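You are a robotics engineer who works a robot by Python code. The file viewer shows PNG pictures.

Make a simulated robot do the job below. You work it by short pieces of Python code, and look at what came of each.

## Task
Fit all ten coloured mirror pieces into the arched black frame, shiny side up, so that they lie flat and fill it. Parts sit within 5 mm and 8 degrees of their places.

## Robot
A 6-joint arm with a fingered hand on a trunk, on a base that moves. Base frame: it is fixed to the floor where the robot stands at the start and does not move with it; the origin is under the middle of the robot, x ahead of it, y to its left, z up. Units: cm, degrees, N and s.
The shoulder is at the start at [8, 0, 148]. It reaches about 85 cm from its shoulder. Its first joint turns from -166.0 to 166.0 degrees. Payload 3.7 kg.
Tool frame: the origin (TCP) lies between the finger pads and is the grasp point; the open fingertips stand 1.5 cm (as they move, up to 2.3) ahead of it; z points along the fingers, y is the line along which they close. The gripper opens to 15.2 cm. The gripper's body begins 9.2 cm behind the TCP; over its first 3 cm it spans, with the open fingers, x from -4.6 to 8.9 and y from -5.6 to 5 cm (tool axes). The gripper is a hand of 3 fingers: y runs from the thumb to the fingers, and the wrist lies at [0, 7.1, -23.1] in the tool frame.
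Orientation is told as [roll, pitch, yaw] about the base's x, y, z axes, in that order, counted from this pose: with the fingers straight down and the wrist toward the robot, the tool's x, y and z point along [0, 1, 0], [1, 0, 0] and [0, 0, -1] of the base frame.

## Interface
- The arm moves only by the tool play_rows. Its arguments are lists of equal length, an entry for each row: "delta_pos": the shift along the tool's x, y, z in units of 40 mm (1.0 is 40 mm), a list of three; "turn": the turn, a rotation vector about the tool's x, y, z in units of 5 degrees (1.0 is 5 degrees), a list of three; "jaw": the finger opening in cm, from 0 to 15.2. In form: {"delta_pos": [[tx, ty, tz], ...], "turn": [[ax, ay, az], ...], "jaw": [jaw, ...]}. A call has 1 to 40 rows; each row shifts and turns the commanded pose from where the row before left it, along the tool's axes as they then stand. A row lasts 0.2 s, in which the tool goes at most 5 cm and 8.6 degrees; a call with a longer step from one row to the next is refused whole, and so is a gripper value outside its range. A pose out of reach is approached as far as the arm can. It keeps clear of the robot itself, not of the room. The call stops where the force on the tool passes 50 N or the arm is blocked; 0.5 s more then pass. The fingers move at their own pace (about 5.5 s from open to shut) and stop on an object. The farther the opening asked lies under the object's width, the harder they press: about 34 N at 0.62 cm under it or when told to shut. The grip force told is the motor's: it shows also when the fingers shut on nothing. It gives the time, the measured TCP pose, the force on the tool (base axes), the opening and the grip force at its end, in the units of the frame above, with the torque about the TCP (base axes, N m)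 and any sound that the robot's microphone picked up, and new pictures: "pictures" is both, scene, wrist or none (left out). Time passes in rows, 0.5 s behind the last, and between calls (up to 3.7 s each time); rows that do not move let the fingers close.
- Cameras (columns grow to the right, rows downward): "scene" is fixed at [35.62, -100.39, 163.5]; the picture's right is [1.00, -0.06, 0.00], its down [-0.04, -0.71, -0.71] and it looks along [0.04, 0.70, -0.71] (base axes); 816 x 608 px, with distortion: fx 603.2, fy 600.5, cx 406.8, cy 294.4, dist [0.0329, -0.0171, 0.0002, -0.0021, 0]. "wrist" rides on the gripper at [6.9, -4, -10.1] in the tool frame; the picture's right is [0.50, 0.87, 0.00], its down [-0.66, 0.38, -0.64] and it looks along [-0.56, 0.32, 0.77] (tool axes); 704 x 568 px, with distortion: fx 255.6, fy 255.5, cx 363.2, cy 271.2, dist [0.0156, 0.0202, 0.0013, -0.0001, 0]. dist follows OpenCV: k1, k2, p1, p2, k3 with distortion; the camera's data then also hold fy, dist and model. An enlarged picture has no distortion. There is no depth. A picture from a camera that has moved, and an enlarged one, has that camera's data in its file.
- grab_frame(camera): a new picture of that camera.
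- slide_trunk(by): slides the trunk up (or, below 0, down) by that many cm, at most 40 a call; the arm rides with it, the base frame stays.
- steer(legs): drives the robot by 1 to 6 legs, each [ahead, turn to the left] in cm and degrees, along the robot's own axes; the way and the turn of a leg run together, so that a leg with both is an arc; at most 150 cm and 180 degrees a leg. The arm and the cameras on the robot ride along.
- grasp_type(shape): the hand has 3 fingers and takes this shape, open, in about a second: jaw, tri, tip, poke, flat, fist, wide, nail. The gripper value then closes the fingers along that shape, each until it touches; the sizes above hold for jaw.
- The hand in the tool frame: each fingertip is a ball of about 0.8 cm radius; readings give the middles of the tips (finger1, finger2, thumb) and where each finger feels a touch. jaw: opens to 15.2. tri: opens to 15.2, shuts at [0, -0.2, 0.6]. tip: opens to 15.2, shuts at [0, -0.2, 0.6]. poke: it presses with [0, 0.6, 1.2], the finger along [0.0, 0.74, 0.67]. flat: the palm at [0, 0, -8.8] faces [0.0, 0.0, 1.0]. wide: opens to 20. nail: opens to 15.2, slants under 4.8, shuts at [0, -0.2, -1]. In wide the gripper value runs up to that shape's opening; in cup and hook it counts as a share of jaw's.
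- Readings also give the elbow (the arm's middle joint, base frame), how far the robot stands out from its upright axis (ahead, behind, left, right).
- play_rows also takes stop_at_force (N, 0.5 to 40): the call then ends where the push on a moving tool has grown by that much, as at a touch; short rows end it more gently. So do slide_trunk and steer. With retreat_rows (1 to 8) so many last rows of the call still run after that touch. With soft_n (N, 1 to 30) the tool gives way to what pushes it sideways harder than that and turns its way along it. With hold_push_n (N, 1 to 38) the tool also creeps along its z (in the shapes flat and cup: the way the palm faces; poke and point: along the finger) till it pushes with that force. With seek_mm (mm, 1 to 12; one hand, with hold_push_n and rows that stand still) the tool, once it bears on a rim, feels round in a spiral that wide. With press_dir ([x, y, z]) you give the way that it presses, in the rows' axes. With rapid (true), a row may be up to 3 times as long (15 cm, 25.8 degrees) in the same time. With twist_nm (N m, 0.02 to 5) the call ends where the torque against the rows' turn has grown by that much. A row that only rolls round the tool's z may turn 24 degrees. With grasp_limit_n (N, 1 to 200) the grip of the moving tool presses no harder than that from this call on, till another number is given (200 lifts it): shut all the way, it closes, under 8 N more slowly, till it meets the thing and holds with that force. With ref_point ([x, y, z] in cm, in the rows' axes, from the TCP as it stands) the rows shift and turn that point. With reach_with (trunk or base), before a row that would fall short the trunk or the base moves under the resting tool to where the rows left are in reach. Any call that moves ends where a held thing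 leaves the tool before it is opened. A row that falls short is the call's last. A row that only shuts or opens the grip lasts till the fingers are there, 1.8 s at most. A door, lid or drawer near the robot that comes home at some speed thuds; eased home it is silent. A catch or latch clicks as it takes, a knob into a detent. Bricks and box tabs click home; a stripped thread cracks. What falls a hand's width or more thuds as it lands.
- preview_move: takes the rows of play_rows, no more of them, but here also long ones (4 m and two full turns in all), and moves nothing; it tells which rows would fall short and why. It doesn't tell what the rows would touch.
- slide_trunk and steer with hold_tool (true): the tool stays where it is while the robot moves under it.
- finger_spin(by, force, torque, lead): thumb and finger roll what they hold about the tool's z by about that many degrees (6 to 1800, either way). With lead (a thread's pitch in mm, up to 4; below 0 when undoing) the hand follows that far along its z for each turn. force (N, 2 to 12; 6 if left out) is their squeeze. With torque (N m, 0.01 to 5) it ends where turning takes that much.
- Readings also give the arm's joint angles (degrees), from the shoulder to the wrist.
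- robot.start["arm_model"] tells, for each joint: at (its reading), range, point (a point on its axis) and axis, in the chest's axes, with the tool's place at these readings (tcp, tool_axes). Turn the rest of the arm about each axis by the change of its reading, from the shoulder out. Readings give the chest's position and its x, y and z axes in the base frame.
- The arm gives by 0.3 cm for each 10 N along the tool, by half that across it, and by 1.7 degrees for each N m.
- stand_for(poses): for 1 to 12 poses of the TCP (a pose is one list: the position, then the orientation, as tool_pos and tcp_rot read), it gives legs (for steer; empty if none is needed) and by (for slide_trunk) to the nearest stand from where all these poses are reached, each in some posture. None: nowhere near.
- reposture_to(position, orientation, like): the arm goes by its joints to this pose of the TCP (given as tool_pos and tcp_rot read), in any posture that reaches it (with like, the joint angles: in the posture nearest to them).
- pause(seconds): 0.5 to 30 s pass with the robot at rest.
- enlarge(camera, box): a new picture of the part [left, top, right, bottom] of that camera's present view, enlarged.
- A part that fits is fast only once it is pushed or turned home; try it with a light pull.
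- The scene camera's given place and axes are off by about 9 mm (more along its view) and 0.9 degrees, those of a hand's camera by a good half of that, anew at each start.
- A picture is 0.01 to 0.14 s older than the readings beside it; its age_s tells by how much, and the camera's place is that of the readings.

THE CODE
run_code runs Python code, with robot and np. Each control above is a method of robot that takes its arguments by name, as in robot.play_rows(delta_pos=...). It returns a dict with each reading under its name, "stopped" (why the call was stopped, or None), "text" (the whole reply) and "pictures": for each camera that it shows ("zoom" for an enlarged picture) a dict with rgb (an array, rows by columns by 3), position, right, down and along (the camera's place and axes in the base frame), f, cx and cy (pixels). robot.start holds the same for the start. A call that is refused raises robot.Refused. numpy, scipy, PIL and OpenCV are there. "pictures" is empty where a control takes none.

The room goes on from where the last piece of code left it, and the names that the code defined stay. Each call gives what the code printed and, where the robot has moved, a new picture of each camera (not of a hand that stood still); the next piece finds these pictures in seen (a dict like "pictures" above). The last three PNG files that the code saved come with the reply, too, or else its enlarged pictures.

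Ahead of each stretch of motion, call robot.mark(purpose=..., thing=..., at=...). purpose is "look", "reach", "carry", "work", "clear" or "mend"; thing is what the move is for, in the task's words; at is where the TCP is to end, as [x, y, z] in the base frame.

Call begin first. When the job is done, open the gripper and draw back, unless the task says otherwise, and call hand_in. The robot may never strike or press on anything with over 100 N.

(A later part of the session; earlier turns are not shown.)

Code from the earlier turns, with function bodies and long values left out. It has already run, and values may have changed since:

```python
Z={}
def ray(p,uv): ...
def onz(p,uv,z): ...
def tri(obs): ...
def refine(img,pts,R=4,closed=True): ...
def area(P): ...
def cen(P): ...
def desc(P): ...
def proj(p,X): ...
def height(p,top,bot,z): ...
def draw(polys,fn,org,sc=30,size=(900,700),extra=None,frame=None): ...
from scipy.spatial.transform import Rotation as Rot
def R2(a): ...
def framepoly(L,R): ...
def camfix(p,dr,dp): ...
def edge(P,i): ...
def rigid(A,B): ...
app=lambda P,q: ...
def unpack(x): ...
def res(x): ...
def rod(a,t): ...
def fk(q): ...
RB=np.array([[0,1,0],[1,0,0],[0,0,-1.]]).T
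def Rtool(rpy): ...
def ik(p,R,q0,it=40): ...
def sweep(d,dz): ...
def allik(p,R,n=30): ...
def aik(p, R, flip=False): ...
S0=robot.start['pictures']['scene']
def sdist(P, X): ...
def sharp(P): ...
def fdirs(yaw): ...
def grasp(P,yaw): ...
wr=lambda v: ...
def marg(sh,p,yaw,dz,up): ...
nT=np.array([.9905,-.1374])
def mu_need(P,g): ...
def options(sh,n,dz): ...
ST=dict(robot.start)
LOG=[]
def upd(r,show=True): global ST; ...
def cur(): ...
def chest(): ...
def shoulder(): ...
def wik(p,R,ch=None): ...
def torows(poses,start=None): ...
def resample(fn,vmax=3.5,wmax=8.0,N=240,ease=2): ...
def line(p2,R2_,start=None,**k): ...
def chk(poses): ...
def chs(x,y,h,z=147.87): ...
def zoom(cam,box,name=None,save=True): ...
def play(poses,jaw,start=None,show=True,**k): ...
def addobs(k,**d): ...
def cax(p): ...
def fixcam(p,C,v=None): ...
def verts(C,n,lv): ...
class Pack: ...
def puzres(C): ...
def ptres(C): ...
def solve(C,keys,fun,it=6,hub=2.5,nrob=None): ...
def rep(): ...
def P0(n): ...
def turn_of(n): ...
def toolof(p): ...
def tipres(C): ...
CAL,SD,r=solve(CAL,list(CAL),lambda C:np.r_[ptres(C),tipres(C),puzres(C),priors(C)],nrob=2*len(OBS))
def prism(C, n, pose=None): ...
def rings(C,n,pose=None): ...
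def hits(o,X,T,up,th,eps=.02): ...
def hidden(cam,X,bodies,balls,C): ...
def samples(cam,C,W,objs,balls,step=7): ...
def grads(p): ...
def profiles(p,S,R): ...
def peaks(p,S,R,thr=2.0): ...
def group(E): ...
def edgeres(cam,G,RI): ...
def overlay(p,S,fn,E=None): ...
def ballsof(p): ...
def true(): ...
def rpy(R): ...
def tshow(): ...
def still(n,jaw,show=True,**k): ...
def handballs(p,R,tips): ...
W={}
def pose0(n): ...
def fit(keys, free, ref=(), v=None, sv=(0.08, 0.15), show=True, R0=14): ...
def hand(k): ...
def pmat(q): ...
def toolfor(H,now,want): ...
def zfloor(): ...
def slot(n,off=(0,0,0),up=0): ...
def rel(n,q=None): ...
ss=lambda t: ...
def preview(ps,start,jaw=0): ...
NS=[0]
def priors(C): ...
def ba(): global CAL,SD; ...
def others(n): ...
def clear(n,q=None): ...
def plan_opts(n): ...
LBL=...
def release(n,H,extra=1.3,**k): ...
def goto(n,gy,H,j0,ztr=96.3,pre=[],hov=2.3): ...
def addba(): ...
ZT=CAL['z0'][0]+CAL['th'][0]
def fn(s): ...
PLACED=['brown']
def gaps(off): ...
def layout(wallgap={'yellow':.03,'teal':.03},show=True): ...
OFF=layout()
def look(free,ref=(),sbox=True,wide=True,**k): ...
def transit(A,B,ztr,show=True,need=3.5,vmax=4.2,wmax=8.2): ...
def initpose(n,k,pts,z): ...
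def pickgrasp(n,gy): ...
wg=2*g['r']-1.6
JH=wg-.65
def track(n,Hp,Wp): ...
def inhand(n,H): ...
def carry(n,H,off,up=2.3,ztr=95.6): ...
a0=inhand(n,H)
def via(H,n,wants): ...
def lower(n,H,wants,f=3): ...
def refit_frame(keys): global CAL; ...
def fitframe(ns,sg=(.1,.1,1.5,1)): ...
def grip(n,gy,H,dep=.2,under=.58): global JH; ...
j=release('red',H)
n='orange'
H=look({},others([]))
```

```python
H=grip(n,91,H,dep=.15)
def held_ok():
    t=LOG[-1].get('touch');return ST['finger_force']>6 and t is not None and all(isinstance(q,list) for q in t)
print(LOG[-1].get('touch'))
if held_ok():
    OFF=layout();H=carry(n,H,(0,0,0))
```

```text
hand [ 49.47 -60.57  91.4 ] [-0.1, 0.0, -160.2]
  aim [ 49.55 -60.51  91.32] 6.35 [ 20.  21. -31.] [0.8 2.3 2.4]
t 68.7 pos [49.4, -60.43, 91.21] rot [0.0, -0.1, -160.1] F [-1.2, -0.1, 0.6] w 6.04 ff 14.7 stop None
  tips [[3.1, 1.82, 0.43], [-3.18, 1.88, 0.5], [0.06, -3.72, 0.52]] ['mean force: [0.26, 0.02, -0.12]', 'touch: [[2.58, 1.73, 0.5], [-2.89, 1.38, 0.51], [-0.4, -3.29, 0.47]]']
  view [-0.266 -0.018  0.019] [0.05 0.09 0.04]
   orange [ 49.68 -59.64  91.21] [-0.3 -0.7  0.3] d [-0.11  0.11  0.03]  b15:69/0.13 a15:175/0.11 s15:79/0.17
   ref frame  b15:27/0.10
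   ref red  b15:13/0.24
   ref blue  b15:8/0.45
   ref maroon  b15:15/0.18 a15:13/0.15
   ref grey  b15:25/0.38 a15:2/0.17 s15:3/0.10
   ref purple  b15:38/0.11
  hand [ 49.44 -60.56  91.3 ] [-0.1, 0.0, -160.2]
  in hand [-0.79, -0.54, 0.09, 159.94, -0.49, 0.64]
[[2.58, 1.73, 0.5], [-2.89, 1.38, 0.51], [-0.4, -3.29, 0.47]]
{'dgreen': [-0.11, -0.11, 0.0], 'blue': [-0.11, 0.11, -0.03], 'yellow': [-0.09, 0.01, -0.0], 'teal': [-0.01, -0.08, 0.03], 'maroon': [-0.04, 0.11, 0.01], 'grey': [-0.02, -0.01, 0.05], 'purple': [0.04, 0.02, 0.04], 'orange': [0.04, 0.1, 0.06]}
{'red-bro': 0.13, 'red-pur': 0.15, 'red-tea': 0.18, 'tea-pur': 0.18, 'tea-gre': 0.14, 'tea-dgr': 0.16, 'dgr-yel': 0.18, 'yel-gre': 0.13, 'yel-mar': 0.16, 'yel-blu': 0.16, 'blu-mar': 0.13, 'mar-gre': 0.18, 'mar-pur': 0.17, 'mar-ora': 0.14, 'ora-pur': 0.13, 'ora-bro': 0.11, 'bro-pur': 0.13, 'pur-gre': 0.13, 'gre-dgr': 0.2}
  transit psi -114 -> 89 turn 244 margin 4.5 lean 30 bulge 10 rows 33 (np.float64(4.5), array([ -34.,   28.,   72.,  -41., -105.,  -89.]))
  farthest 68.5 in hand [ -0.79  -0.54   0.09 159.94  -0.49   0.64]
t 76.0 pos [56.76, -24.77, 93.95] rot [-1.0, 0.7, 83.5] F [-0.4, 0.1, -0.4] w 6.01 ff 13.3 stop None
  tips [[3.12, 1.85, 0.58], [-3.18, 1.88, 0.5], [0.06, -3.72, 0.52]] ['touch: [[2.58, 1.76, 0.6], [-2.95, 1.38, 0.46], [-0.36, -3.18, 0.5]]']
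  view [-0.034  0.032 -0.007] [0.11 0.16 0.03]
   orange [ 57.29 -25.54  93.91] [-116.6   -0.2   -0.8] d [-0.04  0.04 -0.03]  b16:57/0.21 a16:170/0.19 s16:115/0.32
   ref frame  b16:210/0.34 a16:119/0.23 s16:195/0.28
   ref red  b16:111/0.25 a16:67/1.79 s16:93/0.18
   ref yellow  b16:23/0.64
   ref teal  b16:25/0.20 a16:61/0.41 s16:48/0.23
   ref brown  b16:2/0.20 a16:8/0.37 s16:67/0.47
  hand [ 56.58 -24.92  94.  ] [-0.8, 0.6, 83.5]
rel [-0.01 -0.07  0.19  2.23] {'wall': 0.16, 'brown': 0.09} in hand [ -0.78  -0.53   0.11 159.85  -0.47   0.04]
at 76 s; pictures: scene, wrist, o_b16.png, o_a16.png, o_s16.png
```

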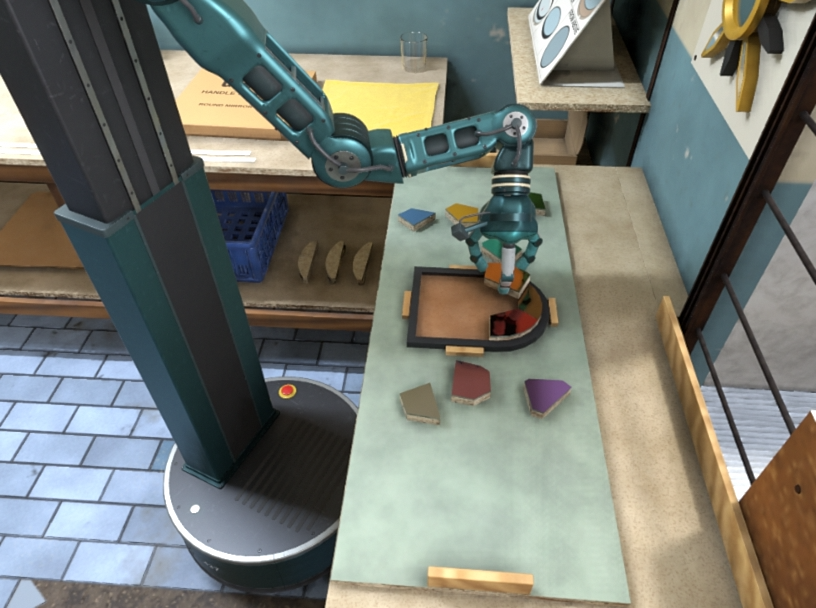

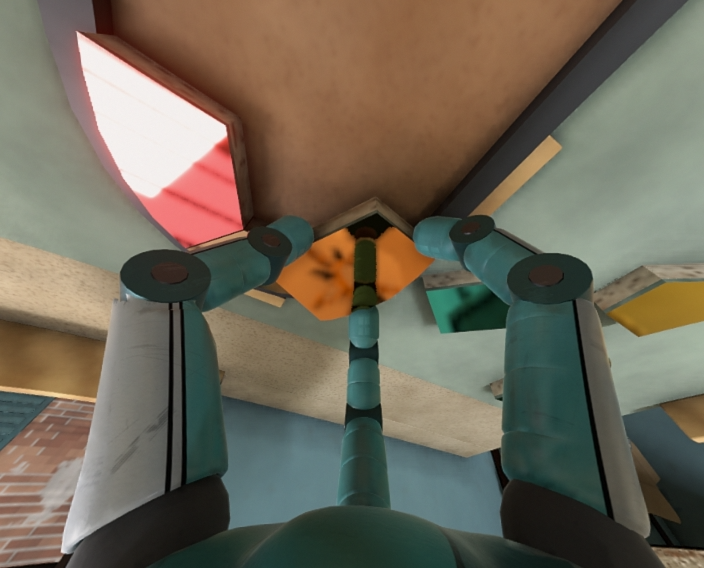

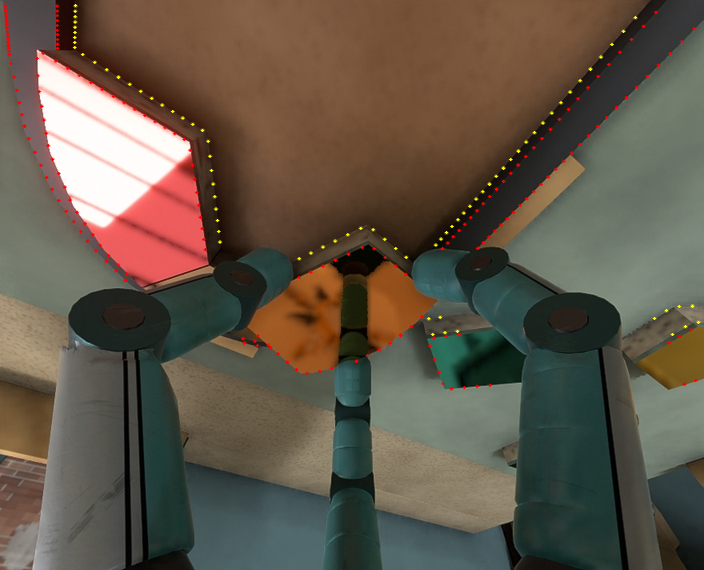

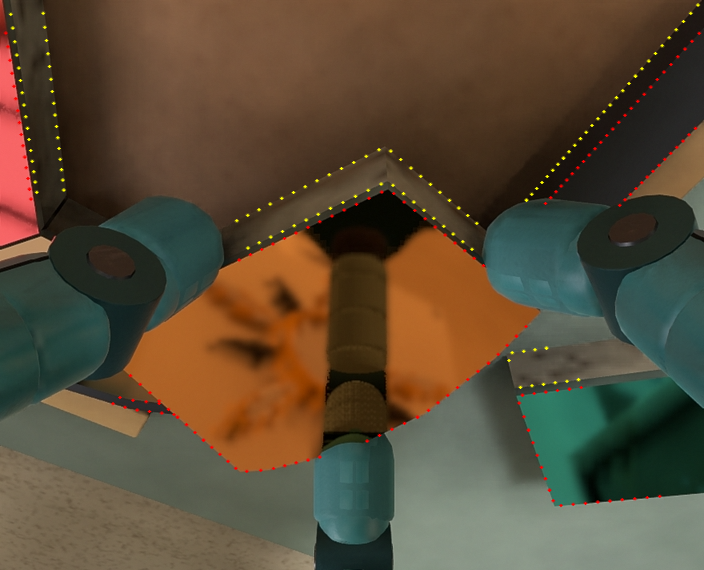

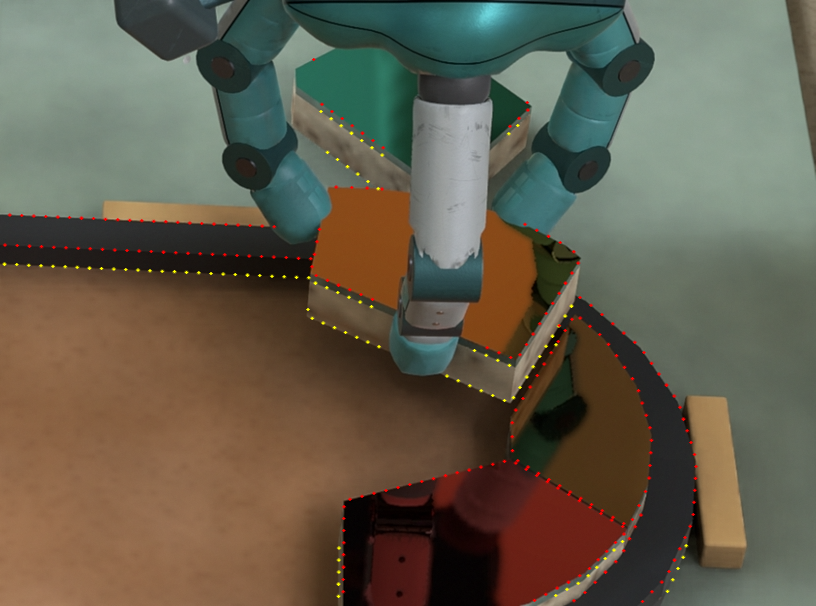

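```python
def uplow(n,H): return 1.35-inhand(n,H)[2]-.91+.02
H=lower(n,H,[(slot(n,(-.14,-.03,0),1.9),.3),(slot(n,(-.12,-.02,0),.65),.45),(slot(n,OFF[n]*.85,uplow(n,H)),.11)],3)
```

```text
via [-0.14 -0.03  0.    1.9 ] {'wall': 0.15, 'brown': 0.22}
  via [-0.12 -0.02  0.    0.65] {'wall': 0.14, 'brown': 0.21}
  via [0.04 0.08 0.05 0.35] {'wall': 0.02, 'brown': 0.11}
t 78.3 pos [56.77, -24.53, 92.01] rot [0.1, 0.6, 83.5] F [0.5, -1.4, -0.5] w 6.01 ff 13.1 stop None
  tips [[3.12, 1.85, 0.58], [-3.18, 1.88, 0.5], [0.06, -3.72, 0.52]] ['touch: [[2.53, 1.65, 0.62], [-2.86, 1.4, 0.5], [-0.33, -3.32, 0.45]]']
  view [ 0.011 -0.073  0.074] [-0.    0.1  -0.01]
   orange [ 57.31 -25.37  92.04] [-116.6   -0.3    0.1] d [ 0.   -0.07  0.07]  b17:57/0.20 a17:170/0.19 s17:99/0.24
   ref frame  b17:181/0.16 a17:122/0.13 s17:186/0.15
   ref red  b17:103/0.27 a17:16/1.13 s17:89/0.21
   ref yellow  b17:17/0.49
   ref teal  b17:32/0.21 a17:76/0.18 s17:39/0.17
   ref brown  b17:8/2.22 a17:20/0.50 s17:59/0.38
  hand [ 56.61 -24.75  92.15] [0.2, 0.7, 83.5]
rel [-0.01  0.09  0.16  0.37] {'wall': 0.03, 'brown': 0.17} in hand [-0.77, -0.53, 0.11, 159.89, -0.32, -0.06]
at 78 s; pictures: scene, wrist, o_b17.png, o_a17.png, o_s17.png
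```

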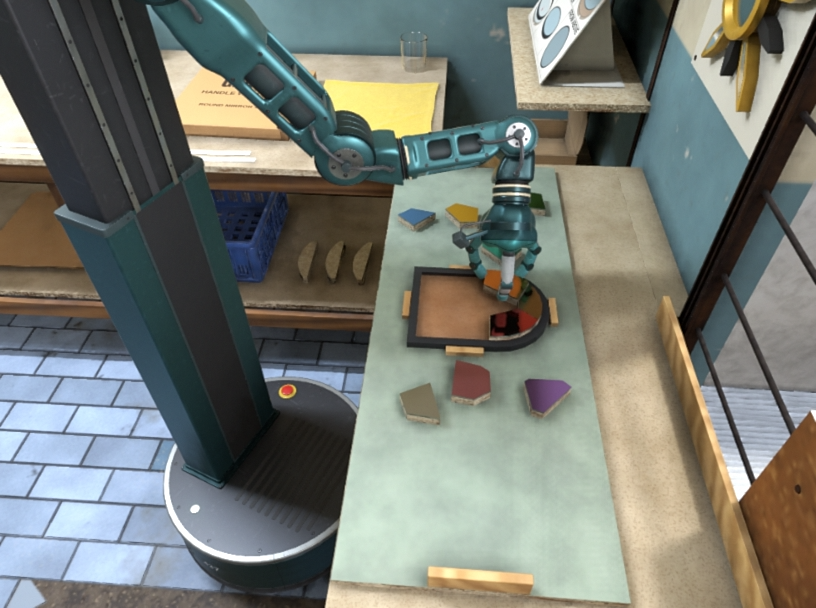

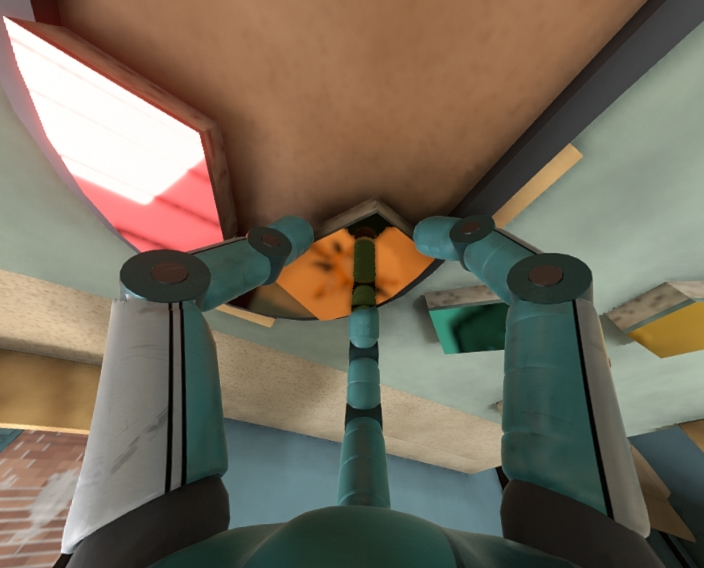

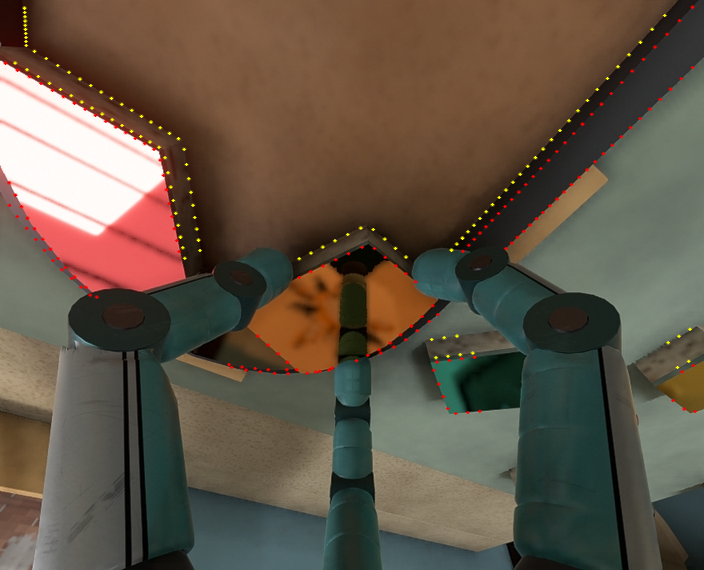

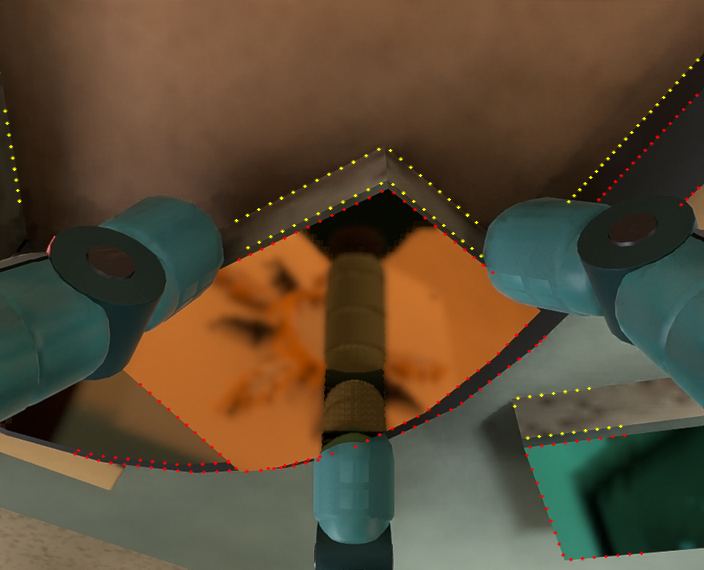

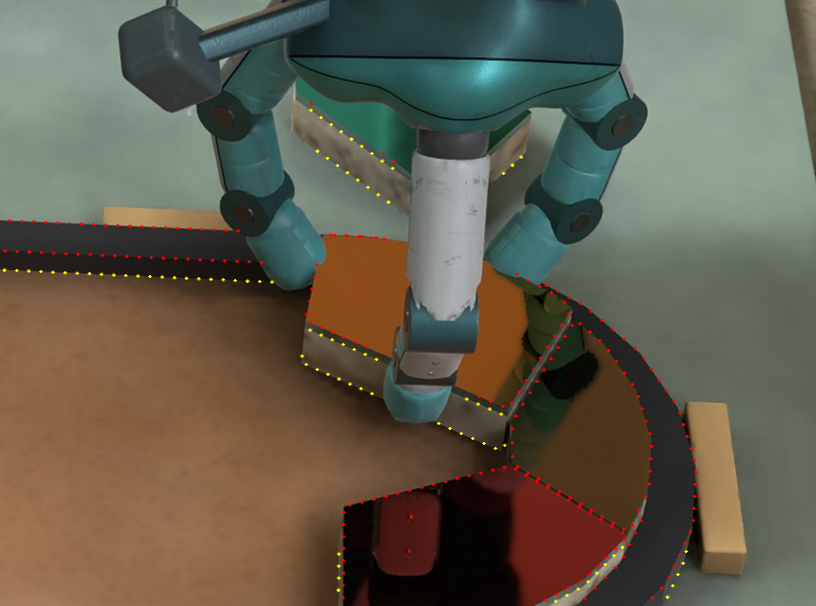

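```python
j=release('orange',H);PLACED.append('orange')
n='dgreen';g,jw=goto(n,207,H,j)
fitframe(['orange'])
H=look({},others([]))
H=grip(n,207,H,dep=.13)
```

```text
t 79.6 pos [56.77, -24.53, 92.02] rot [0.1, 0.6, 83.5] F [1.0, 0.4, -0.3] w 7.4 ff 0.0 stop None
  tips [[3.77, 2.16, 0.56], [-3.88, 2.33, 0.6], [-0.02, -4.52, 0.62]] ['mean force: [-0.19, -0.57, 0.2]', 'touch: [[3.56, 2.65, 1.41], -, -]']
  transit psi 89 -> 171 turn 108 margin 5.0 lean 0 beta 0 bulge 0 rows 17 (np.float64(5.0), array([ -51.,   43.,   44.,   -9.,  -48., -166.]))
t 83.6 pos [66.97, -0.06, 93.4] rot [-0.1, 0.0, -168.9] F [0.4, 0.3, -0.4] w 6.73 ff 0.0 stop None
  tips [[3.58, 2.11, 0.62], [-3.68, 2.09, 0.66], [0.02, -4.19, 0.65]] []
  aim [66.83 -0.23 93.47] -168.6
  frame [ 42.02  -27.922] -8.01
   brown [0.11 0.03 0.52 0.02] tilt [ 0.1 -0. ] {'wall': -0.01, 'red': 0.12, 'orange': 0.09}
   red [ 0.11 -0.04  0.23  0.03] tilt [ 0.1 -0.2] {'wall': -0.02, 'brown': 0.12}
   orange [0.06 0.07 0.   0.  ] tilt [0.1 0. ] {'wall': 0.02, 'brown': 0.09}
  view [-0.09  -0.142  0.085] [-0.12  0.03  0.04]
   ref dgreen  b18:74/0.24 a18:209/0.27 s18:92/0.14
   ref yellow  s18:61/0.18
   ref teal  b18:44/0.18 s18:43/0.47
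  hand [66.95 -0.31 93.49] [-0.1, -0.1, -168.9]
  hand [66.85 -0.18 91.29] [-0.2, -0.1, -168.3]
  aim [66.83 -0.23 91.3 ] 5.74 [  3.  33. -15.] [2.1 0.9 0.7]
t 86.1 pos [66.84, 0.05, 91.14] rot [-0.1, 0.1, -168.4] F [-1.0, 0.4, 1.1] w 5.34 ff 11.6 stop None
  tips [[2.79, 1.64, 0.47], [-2.57, 1.64, 0.48], [-0.01, -3.63, 0.61]] ['mean force: [0.21, -0.2, 0.29]', 'touch: [[2.28, 1.31, 0.45], [-2.46, 1.22, 0.57], [-0.18, -2.94, 0.66]]']
  view [-0.13  -0.119 -0.022] [-0.03  0.08 -0.02]
   dgreen [67.1  -0.21 91.25] [-2.7 -1.   0.9] d [0.1  0.3  0.07]  b20:67/0.17 a20:168/0.14 s20:61/0.12
   ref blue  b20:24/0.08
   ref yellow  s20:65/0.17
   ref teal  b20:7/0.35 s20:43/0.49
  hand [66.86 -0.15 91.29] [-0.2, -0.1, -168.4]
  in hand [0.11, -0.23, 0.05, 165.66, -1.04, 1.01]
at 86 s; pictures: scene, wrist, o_b20.png, o_a20.png, o_s20.png
```

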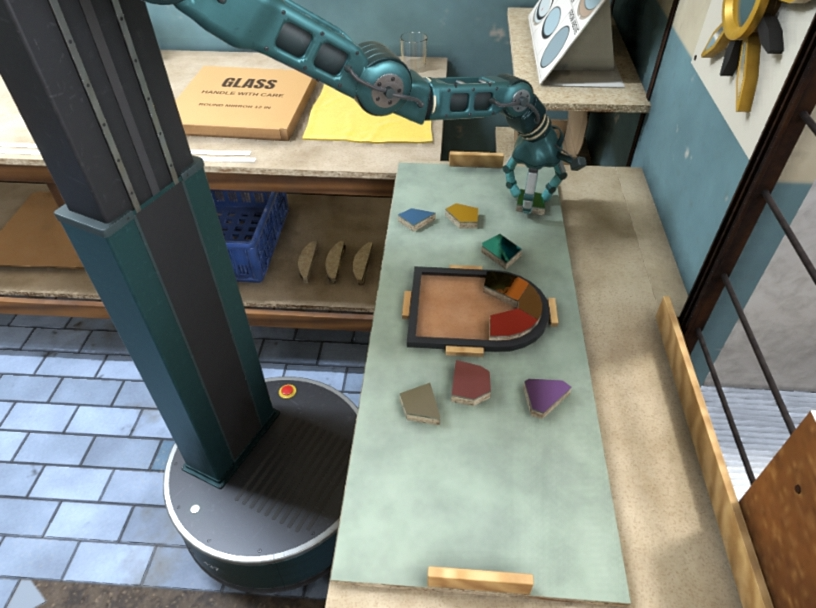

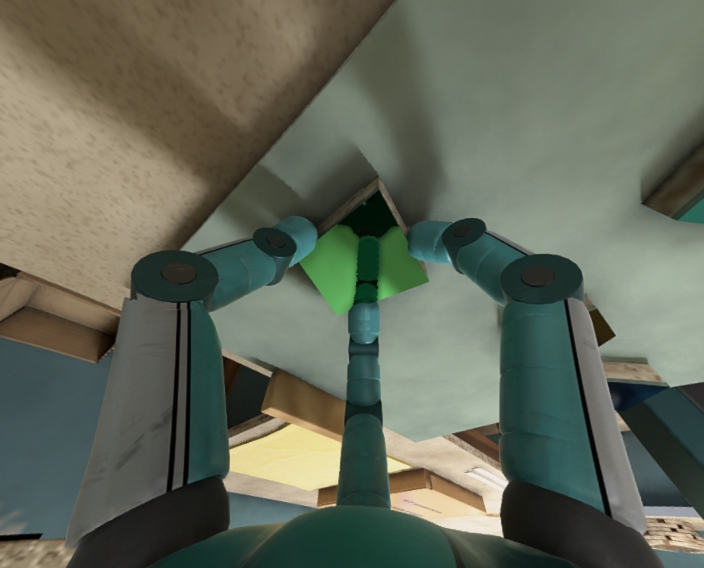

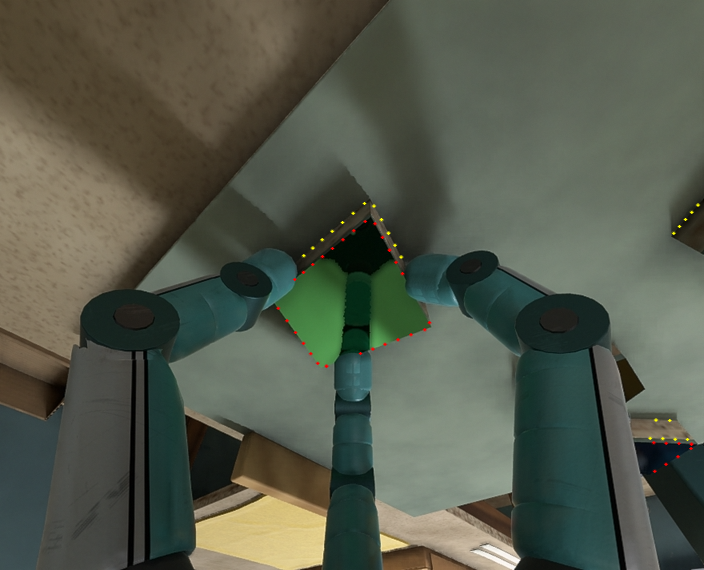

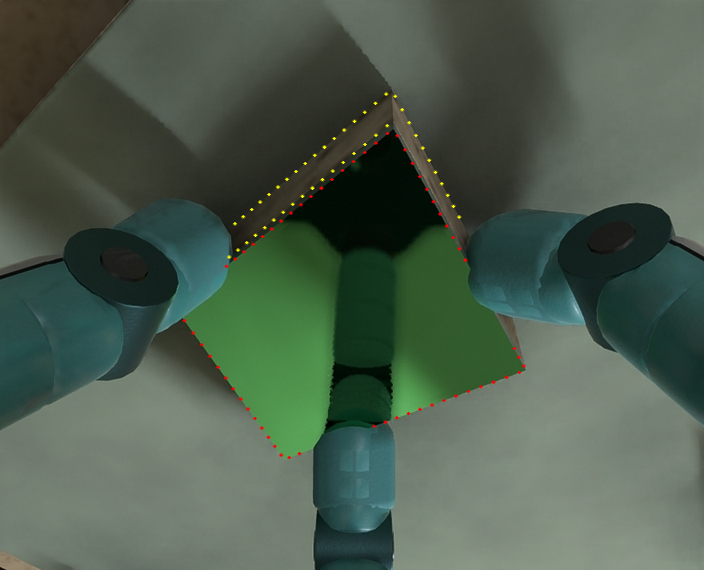

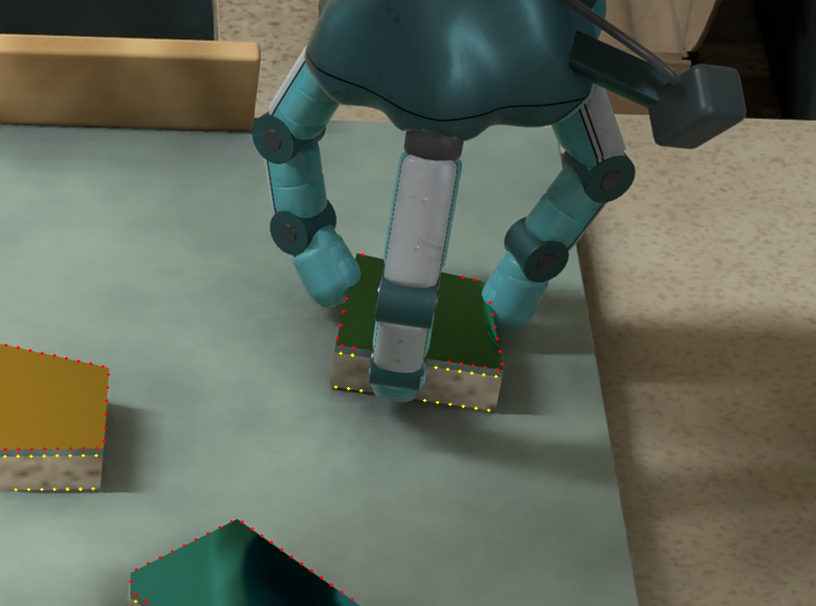

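```python
def settled(n,H):
    a0=inhand(n,H);H=look({n:(.1,.05,1,1)},others(n),v=Z['a%d'%NS[0]]['v'],show=False);a1=inhand(n,H);print('  ',a0.tolist(),a1.tolist())
    return H,abs(a0-a1)[:3].max()<.06 and abs(wr(a0[3]-a1[3]))<.7 and held_ok()
H,ok=settled(n,H)
if ok: OFF=layout(show=False);H=carry(n,H,(.1,.1,0),up=1.5)
```

```text
hand [66.86 -0.15 91.3 ] [-0.2, -0.1, -168.4]
   [0.11, -0.23, 0.05, 165.66, -1.04, 1.01] [0.11, -0.23, 0.05, 165.65, -1.08, 1.01]
  transit psi 171 -> -137 turn -350 margin 3.9 lean 36 bulge 12 rows 45 (np.float64(3.9), array([  2.,   1., 110.,  33., -86., 132.]))
  farthest 71.4 in hand [  0.11  -0.23   0.05 165.65  -1.08   1.01]
t 87.9 pos [69.53, -1.17, 96.04] rot [-5.1, 7.0, 163.2] F [1.0, 0.8, -0.4] w 5.37 ff 12.7 stop None
  tips [[2.79, 1.64, 0.47], [-2.77, 1.64, 0.43], [-0.01, -3.63, 0.61]] ['touch: [[2.22, 1.38, 0.54], [-2.56, 1.14, 0.51], [-0.15, -2.99, 0.67]]']
t 96.4 pos [43.86, -32.94, 93.17] rot [-0.6, 1.1, -158.1] F [-0.6, -0.6, -0.1] w 5.45 ff 14.5 stop None
  tips [[2.79, 1.64, 0.47], [-2.77, 1.64, 0.43], [-0.01, -3.46, 0.65]] ['touch: [[2.27, 1.25, 0.56], [-2.51, 1.19, 0.56], [-0.26, -3.05, 0.58]]']
  view [-0.125  0.001 -0.005] [ 0.07 -0.04 -0.07]
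   dgreen [ 44.08 -32.97  93.19] [ 7.1 -0.3 -0.5] d [-0.14  0.02  0.  ]  b22:65/0.18 a22:169/0.18 s22:80/0.21
   ref frame  b22:154/0.14 a22:189/0.07 s22:232/0.45
   ref red  b22:63/0.42 s22:56/0.40
   ref yellow  b22:8/0.34
   ref maroon  b22:58/0.27 s22:38/0.08
   ref grey  b22:40/0.10
   ref orange  b22:77/0.12 s22:49/0.17
  hand [ 43.84 -32.98  93.23] [-0.7, 1.1, -158.2]
rel [ 0.1   0.33 -0.46  1.52] {'wall': 0.19} in hand [  0.08  -0.22   0.04 165.25  -0.81   1.18]
at 96 s; pictures: scene, wrist, o_b22.png, o_a22.png, o_s22.png
```

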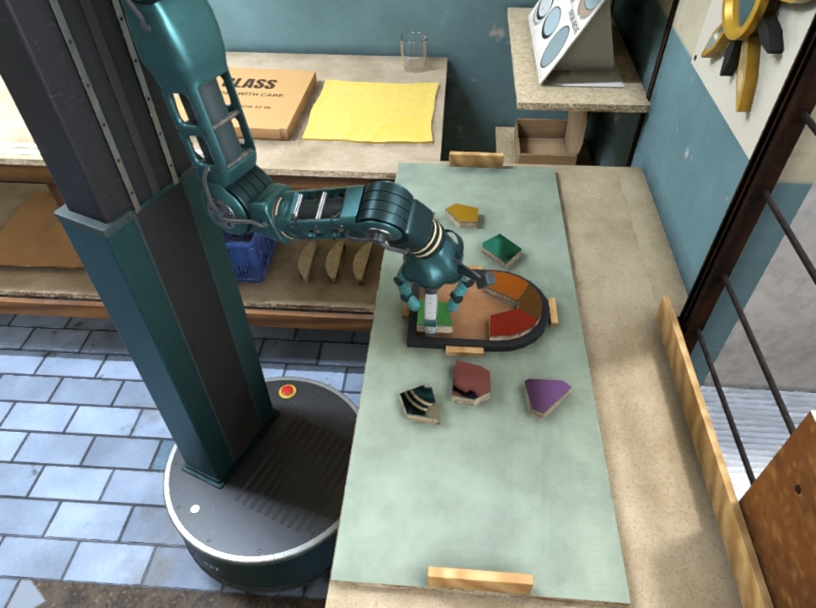

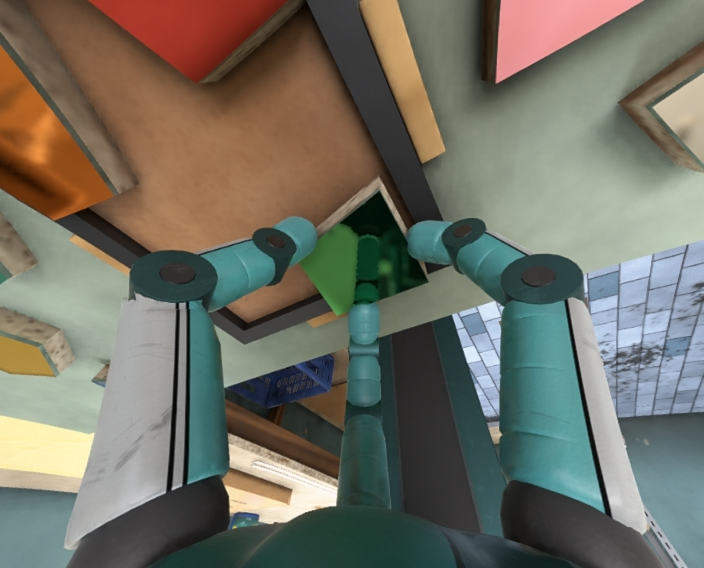

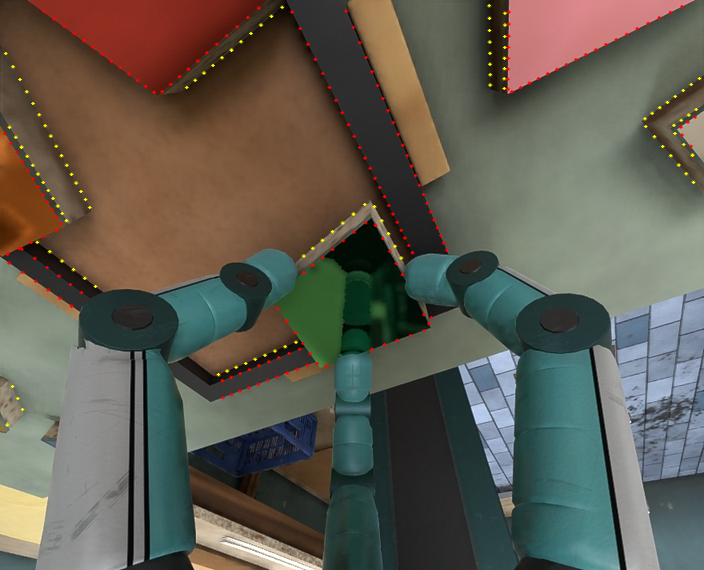

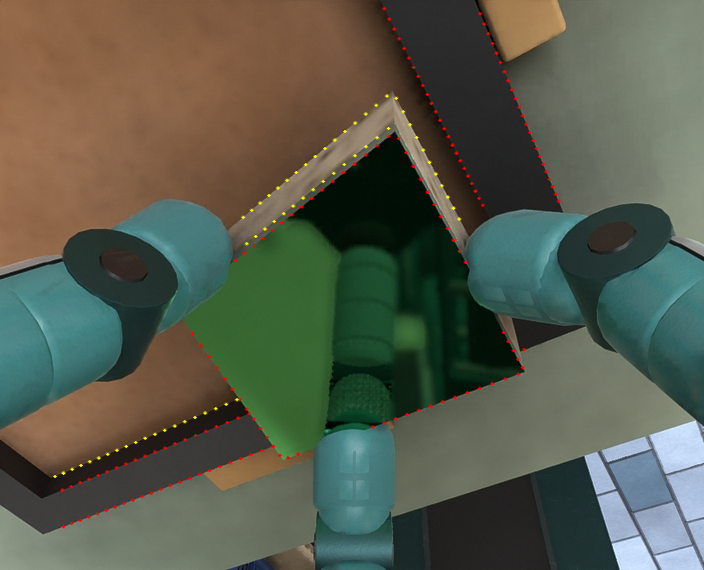

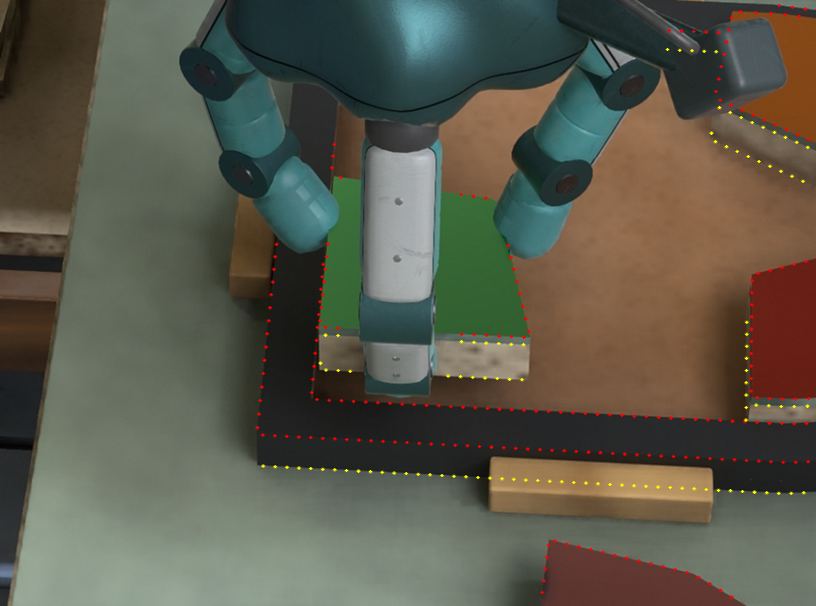

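```python
H=lower(n,H,[(slot(n,(.02,.03,0),.62),.35),(slot(n,(-.10,-.10,0),uplow(n,H)),.1)],3)
```

```text
via [0.02 0.03 0.   0.62] {'wall': 0.13}
  via [-0.1  -0.1   0.    0.42] {'wall': 0.01}
t 98.1 pos [43.67, -33.33, 92.02] rot [-1.3, 1.0, -157.7] F [0.2, 2.0, -0.8] w 5.45 ff 14.4 stop None
  tips [[2.79, 1.64, 0.47], [-2.77, 1.64, 0.43], [-0.01, -3.46, 0.65]] ['touch: [[2.34, 1.26, 0.52], [-2.51, 1.04, 0.5], [-0.2, -2.98, 0.64]]']
  view [-0.098  0.034 -0.017] [ 0.02  0.05 -0.12]
   dgreen [ 43.83 -33.4   92.09] [7.5 0.3 0. ] d [-0.1   0.04 -0.02]  b23:58/0.21 a23:143/0.19 s23:62/0.29
   ref frame  b23:144/0.16 a23:211/0.10 s23:226/0.31
   ref red  b23:64/0.24 s23:54/0.40
   ref blue  b23:6/0.50
   ref maroon  b23:63/0.16 s23:42/0.09
   ref grey  b23:32/0.15
   ref orange  b23:43/0.11 s23:22/0.12
  hand [ 43.6  -33.42  92.13] [-1.3, 0.9, -157.6]
rel [-0.09 -0.12 -0.01  0.42] {'wall': -0.01} in hand [0.07, -0.22, 0.04, 165.13, -0.84, 1.04]
at 98 s; pictures: scene, wrist, o_b23.png, o_a23.png, o_s23.png
```

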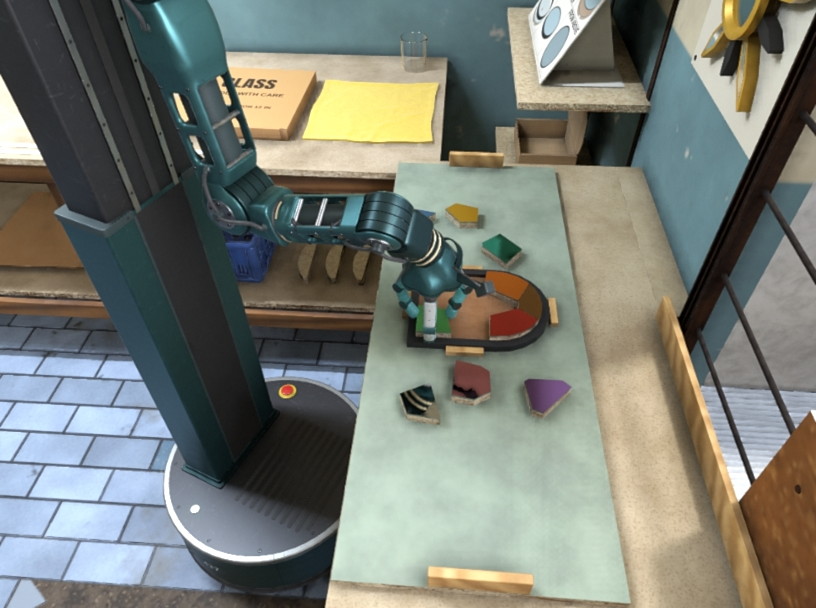

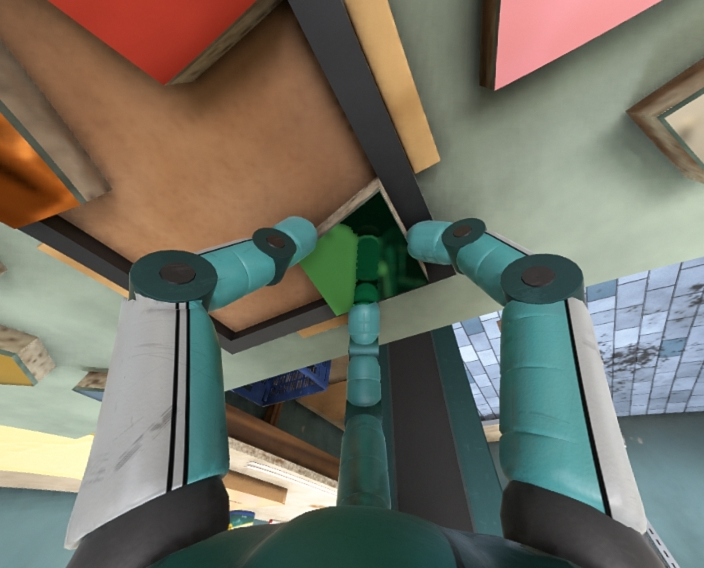

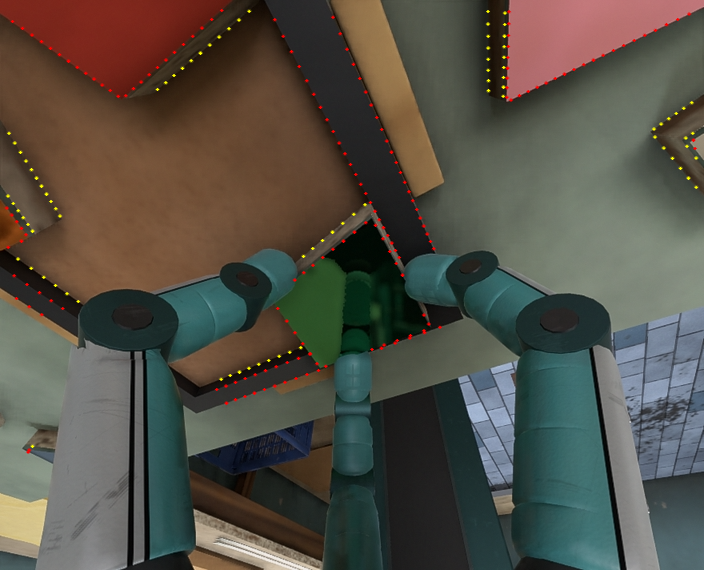

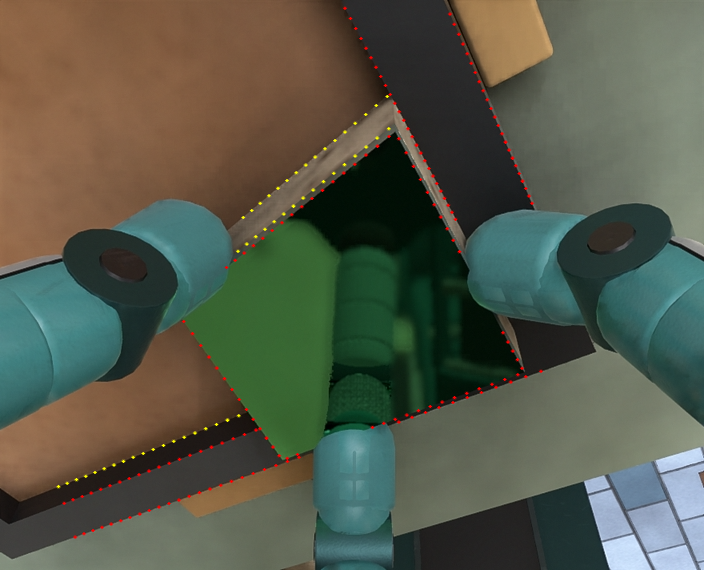

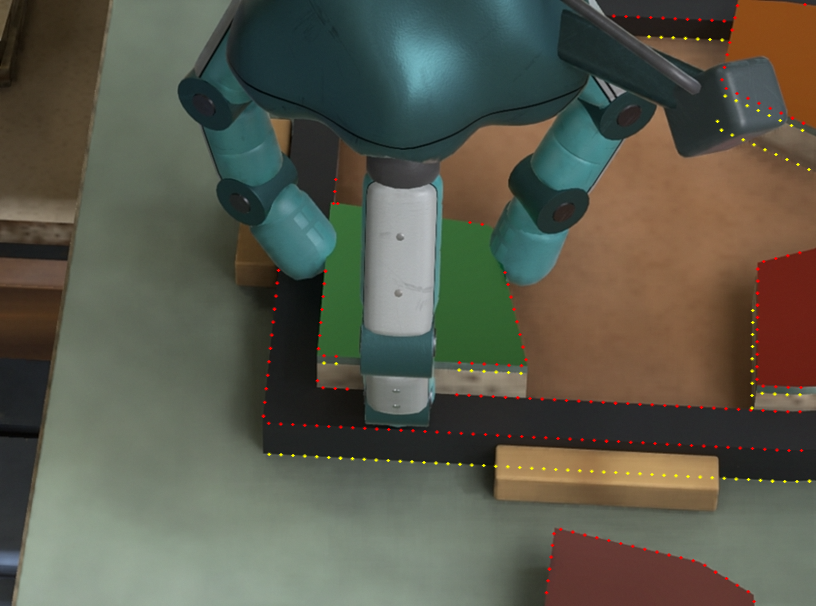

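```python
j=release('dgreen',H);PLACED.append('dgreen')
n='blue';g,jw=goto(n,125,H,j)
fitframe(['dgreen'])
H=look({},others([]))
print('tips to yellow',sdist(P0('yellow'),g['tips']+.5*fdirs(g['yaw']))[0].round(1))
H=grip(n,125,H,dep=.15)
```

```text
t 99.6 pos [43.67, -33.36, 91.99] rot [-1.3, 1.0, -157.6] F [0.1, 0.4, 0.7] w 6.89 ff 0.0 stop None
  tips [[3.87, 2.2, 0.59], [-3.58, 2.13, 0.61], [0.01, -4.17, 0.61]] ['mean force: [-0.13, 0.65, 0.45]', 'touch: [-, [-3.61, 2.25, 1.64], -]']
  transit psi -136 -> -135 turn 51 margin 22.0 lean 0 beta 0 bulge 0 rows 11 (np.float64(22.0), array([-49.,   3., 109.,  32., -87., 131.]))
t 102.3 pos [42.64, -3.86, 93.4] rot [0.2, -0.2, -106.7] F [0.1, 0.7, -0.6] w 5.51 ff 0.0 stop None
  tips [[3.08, 1.73, 0.54], [-3.0, 1.8, 0.64], [0.09, -3.61, 0.56]] []
  aim [42.74 -3.94 93.47] -106.6
  frame [ 42.018 -27.932] -7.99
   brown [0.11 0.04 0.53 0.02] tilt [ 0.1 -0. ] {'wall': -0.01, 'red': 0.13, 'orange': 0.09}
   red [ 0.11 -0.04  0.17  0.03] tilt [ 0.1 -0.2] {'wall': -0.02, 'brown': 0.13}
   orange [0.06 0.08 0.01 0.  ] tilt [0.1 0. ] {'wall': 0.02, 'brown': 0.09}
   dgreen [-0.1  -0.1  -0.34  0.04] tilt [ 0.  -0.1] {'wall': -0.0}
  view [-0.008 -0.125  0.057] [0.02 0.04 0.02]
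   ref frame  b24:72/0.04
   ref blue  b24:57/0.32 a24:170/0.20 s24:99/0.19
   ref yellow  b24:52/0.19 s24:127/0.13
  hand [42.81 -4.1  93.39] [0.2, -0.2, -106.7]
tips to yellow [ 5.7 10.4  5.8]
  hand [42.81 -3.92 91.42] [0.1, -0.1, -106.8]
  aim [42.74 -3.94 91.32] 4.55 [-5. 25. -4.] [2.3 1.1 0.9]
t 104.8 pos [42.63, -3.65, 91.26] rot [0.2, -0.2, -106.8] F [-0.2, -0.2, 0.3] w 4.3 ff 15.1 stop None
  tips [[2.43, 1.35, 0.49], [-2.42, 1.42, 0.46], [-0.01, -2.73, 0.63]] ['mean force: [-0.24, 0.07, 0.36]', 'touch: [[2.03, 1.04, 0.53], [-2.13, 0.91, 0.42], [0.03, -2.33, 0.67]]']
  view [-0.015 -0.164  0.068] [-0.04  0.01 -0.09]
   blue [43.17 -3.85 91.25] [-0.8 -0.7  0.1] d [-0.02  0.03  0.08]  b26:57/0.20 a26:144/0.13 s26:58/0.18
   ref frame  b26:65/0.05
   ref yellow  b26:59/0.13 s26:126/0.15
  hand [42.78 -3.91 91.34] [0.1, -0.1, -106.8]
  in hand [0.36, -0.17, 0.09, 106.0, -0.55, -0.05]
at 105 s; pictures: scene, wrist, o_b26.png, o_a26.png, o_s26.png
```

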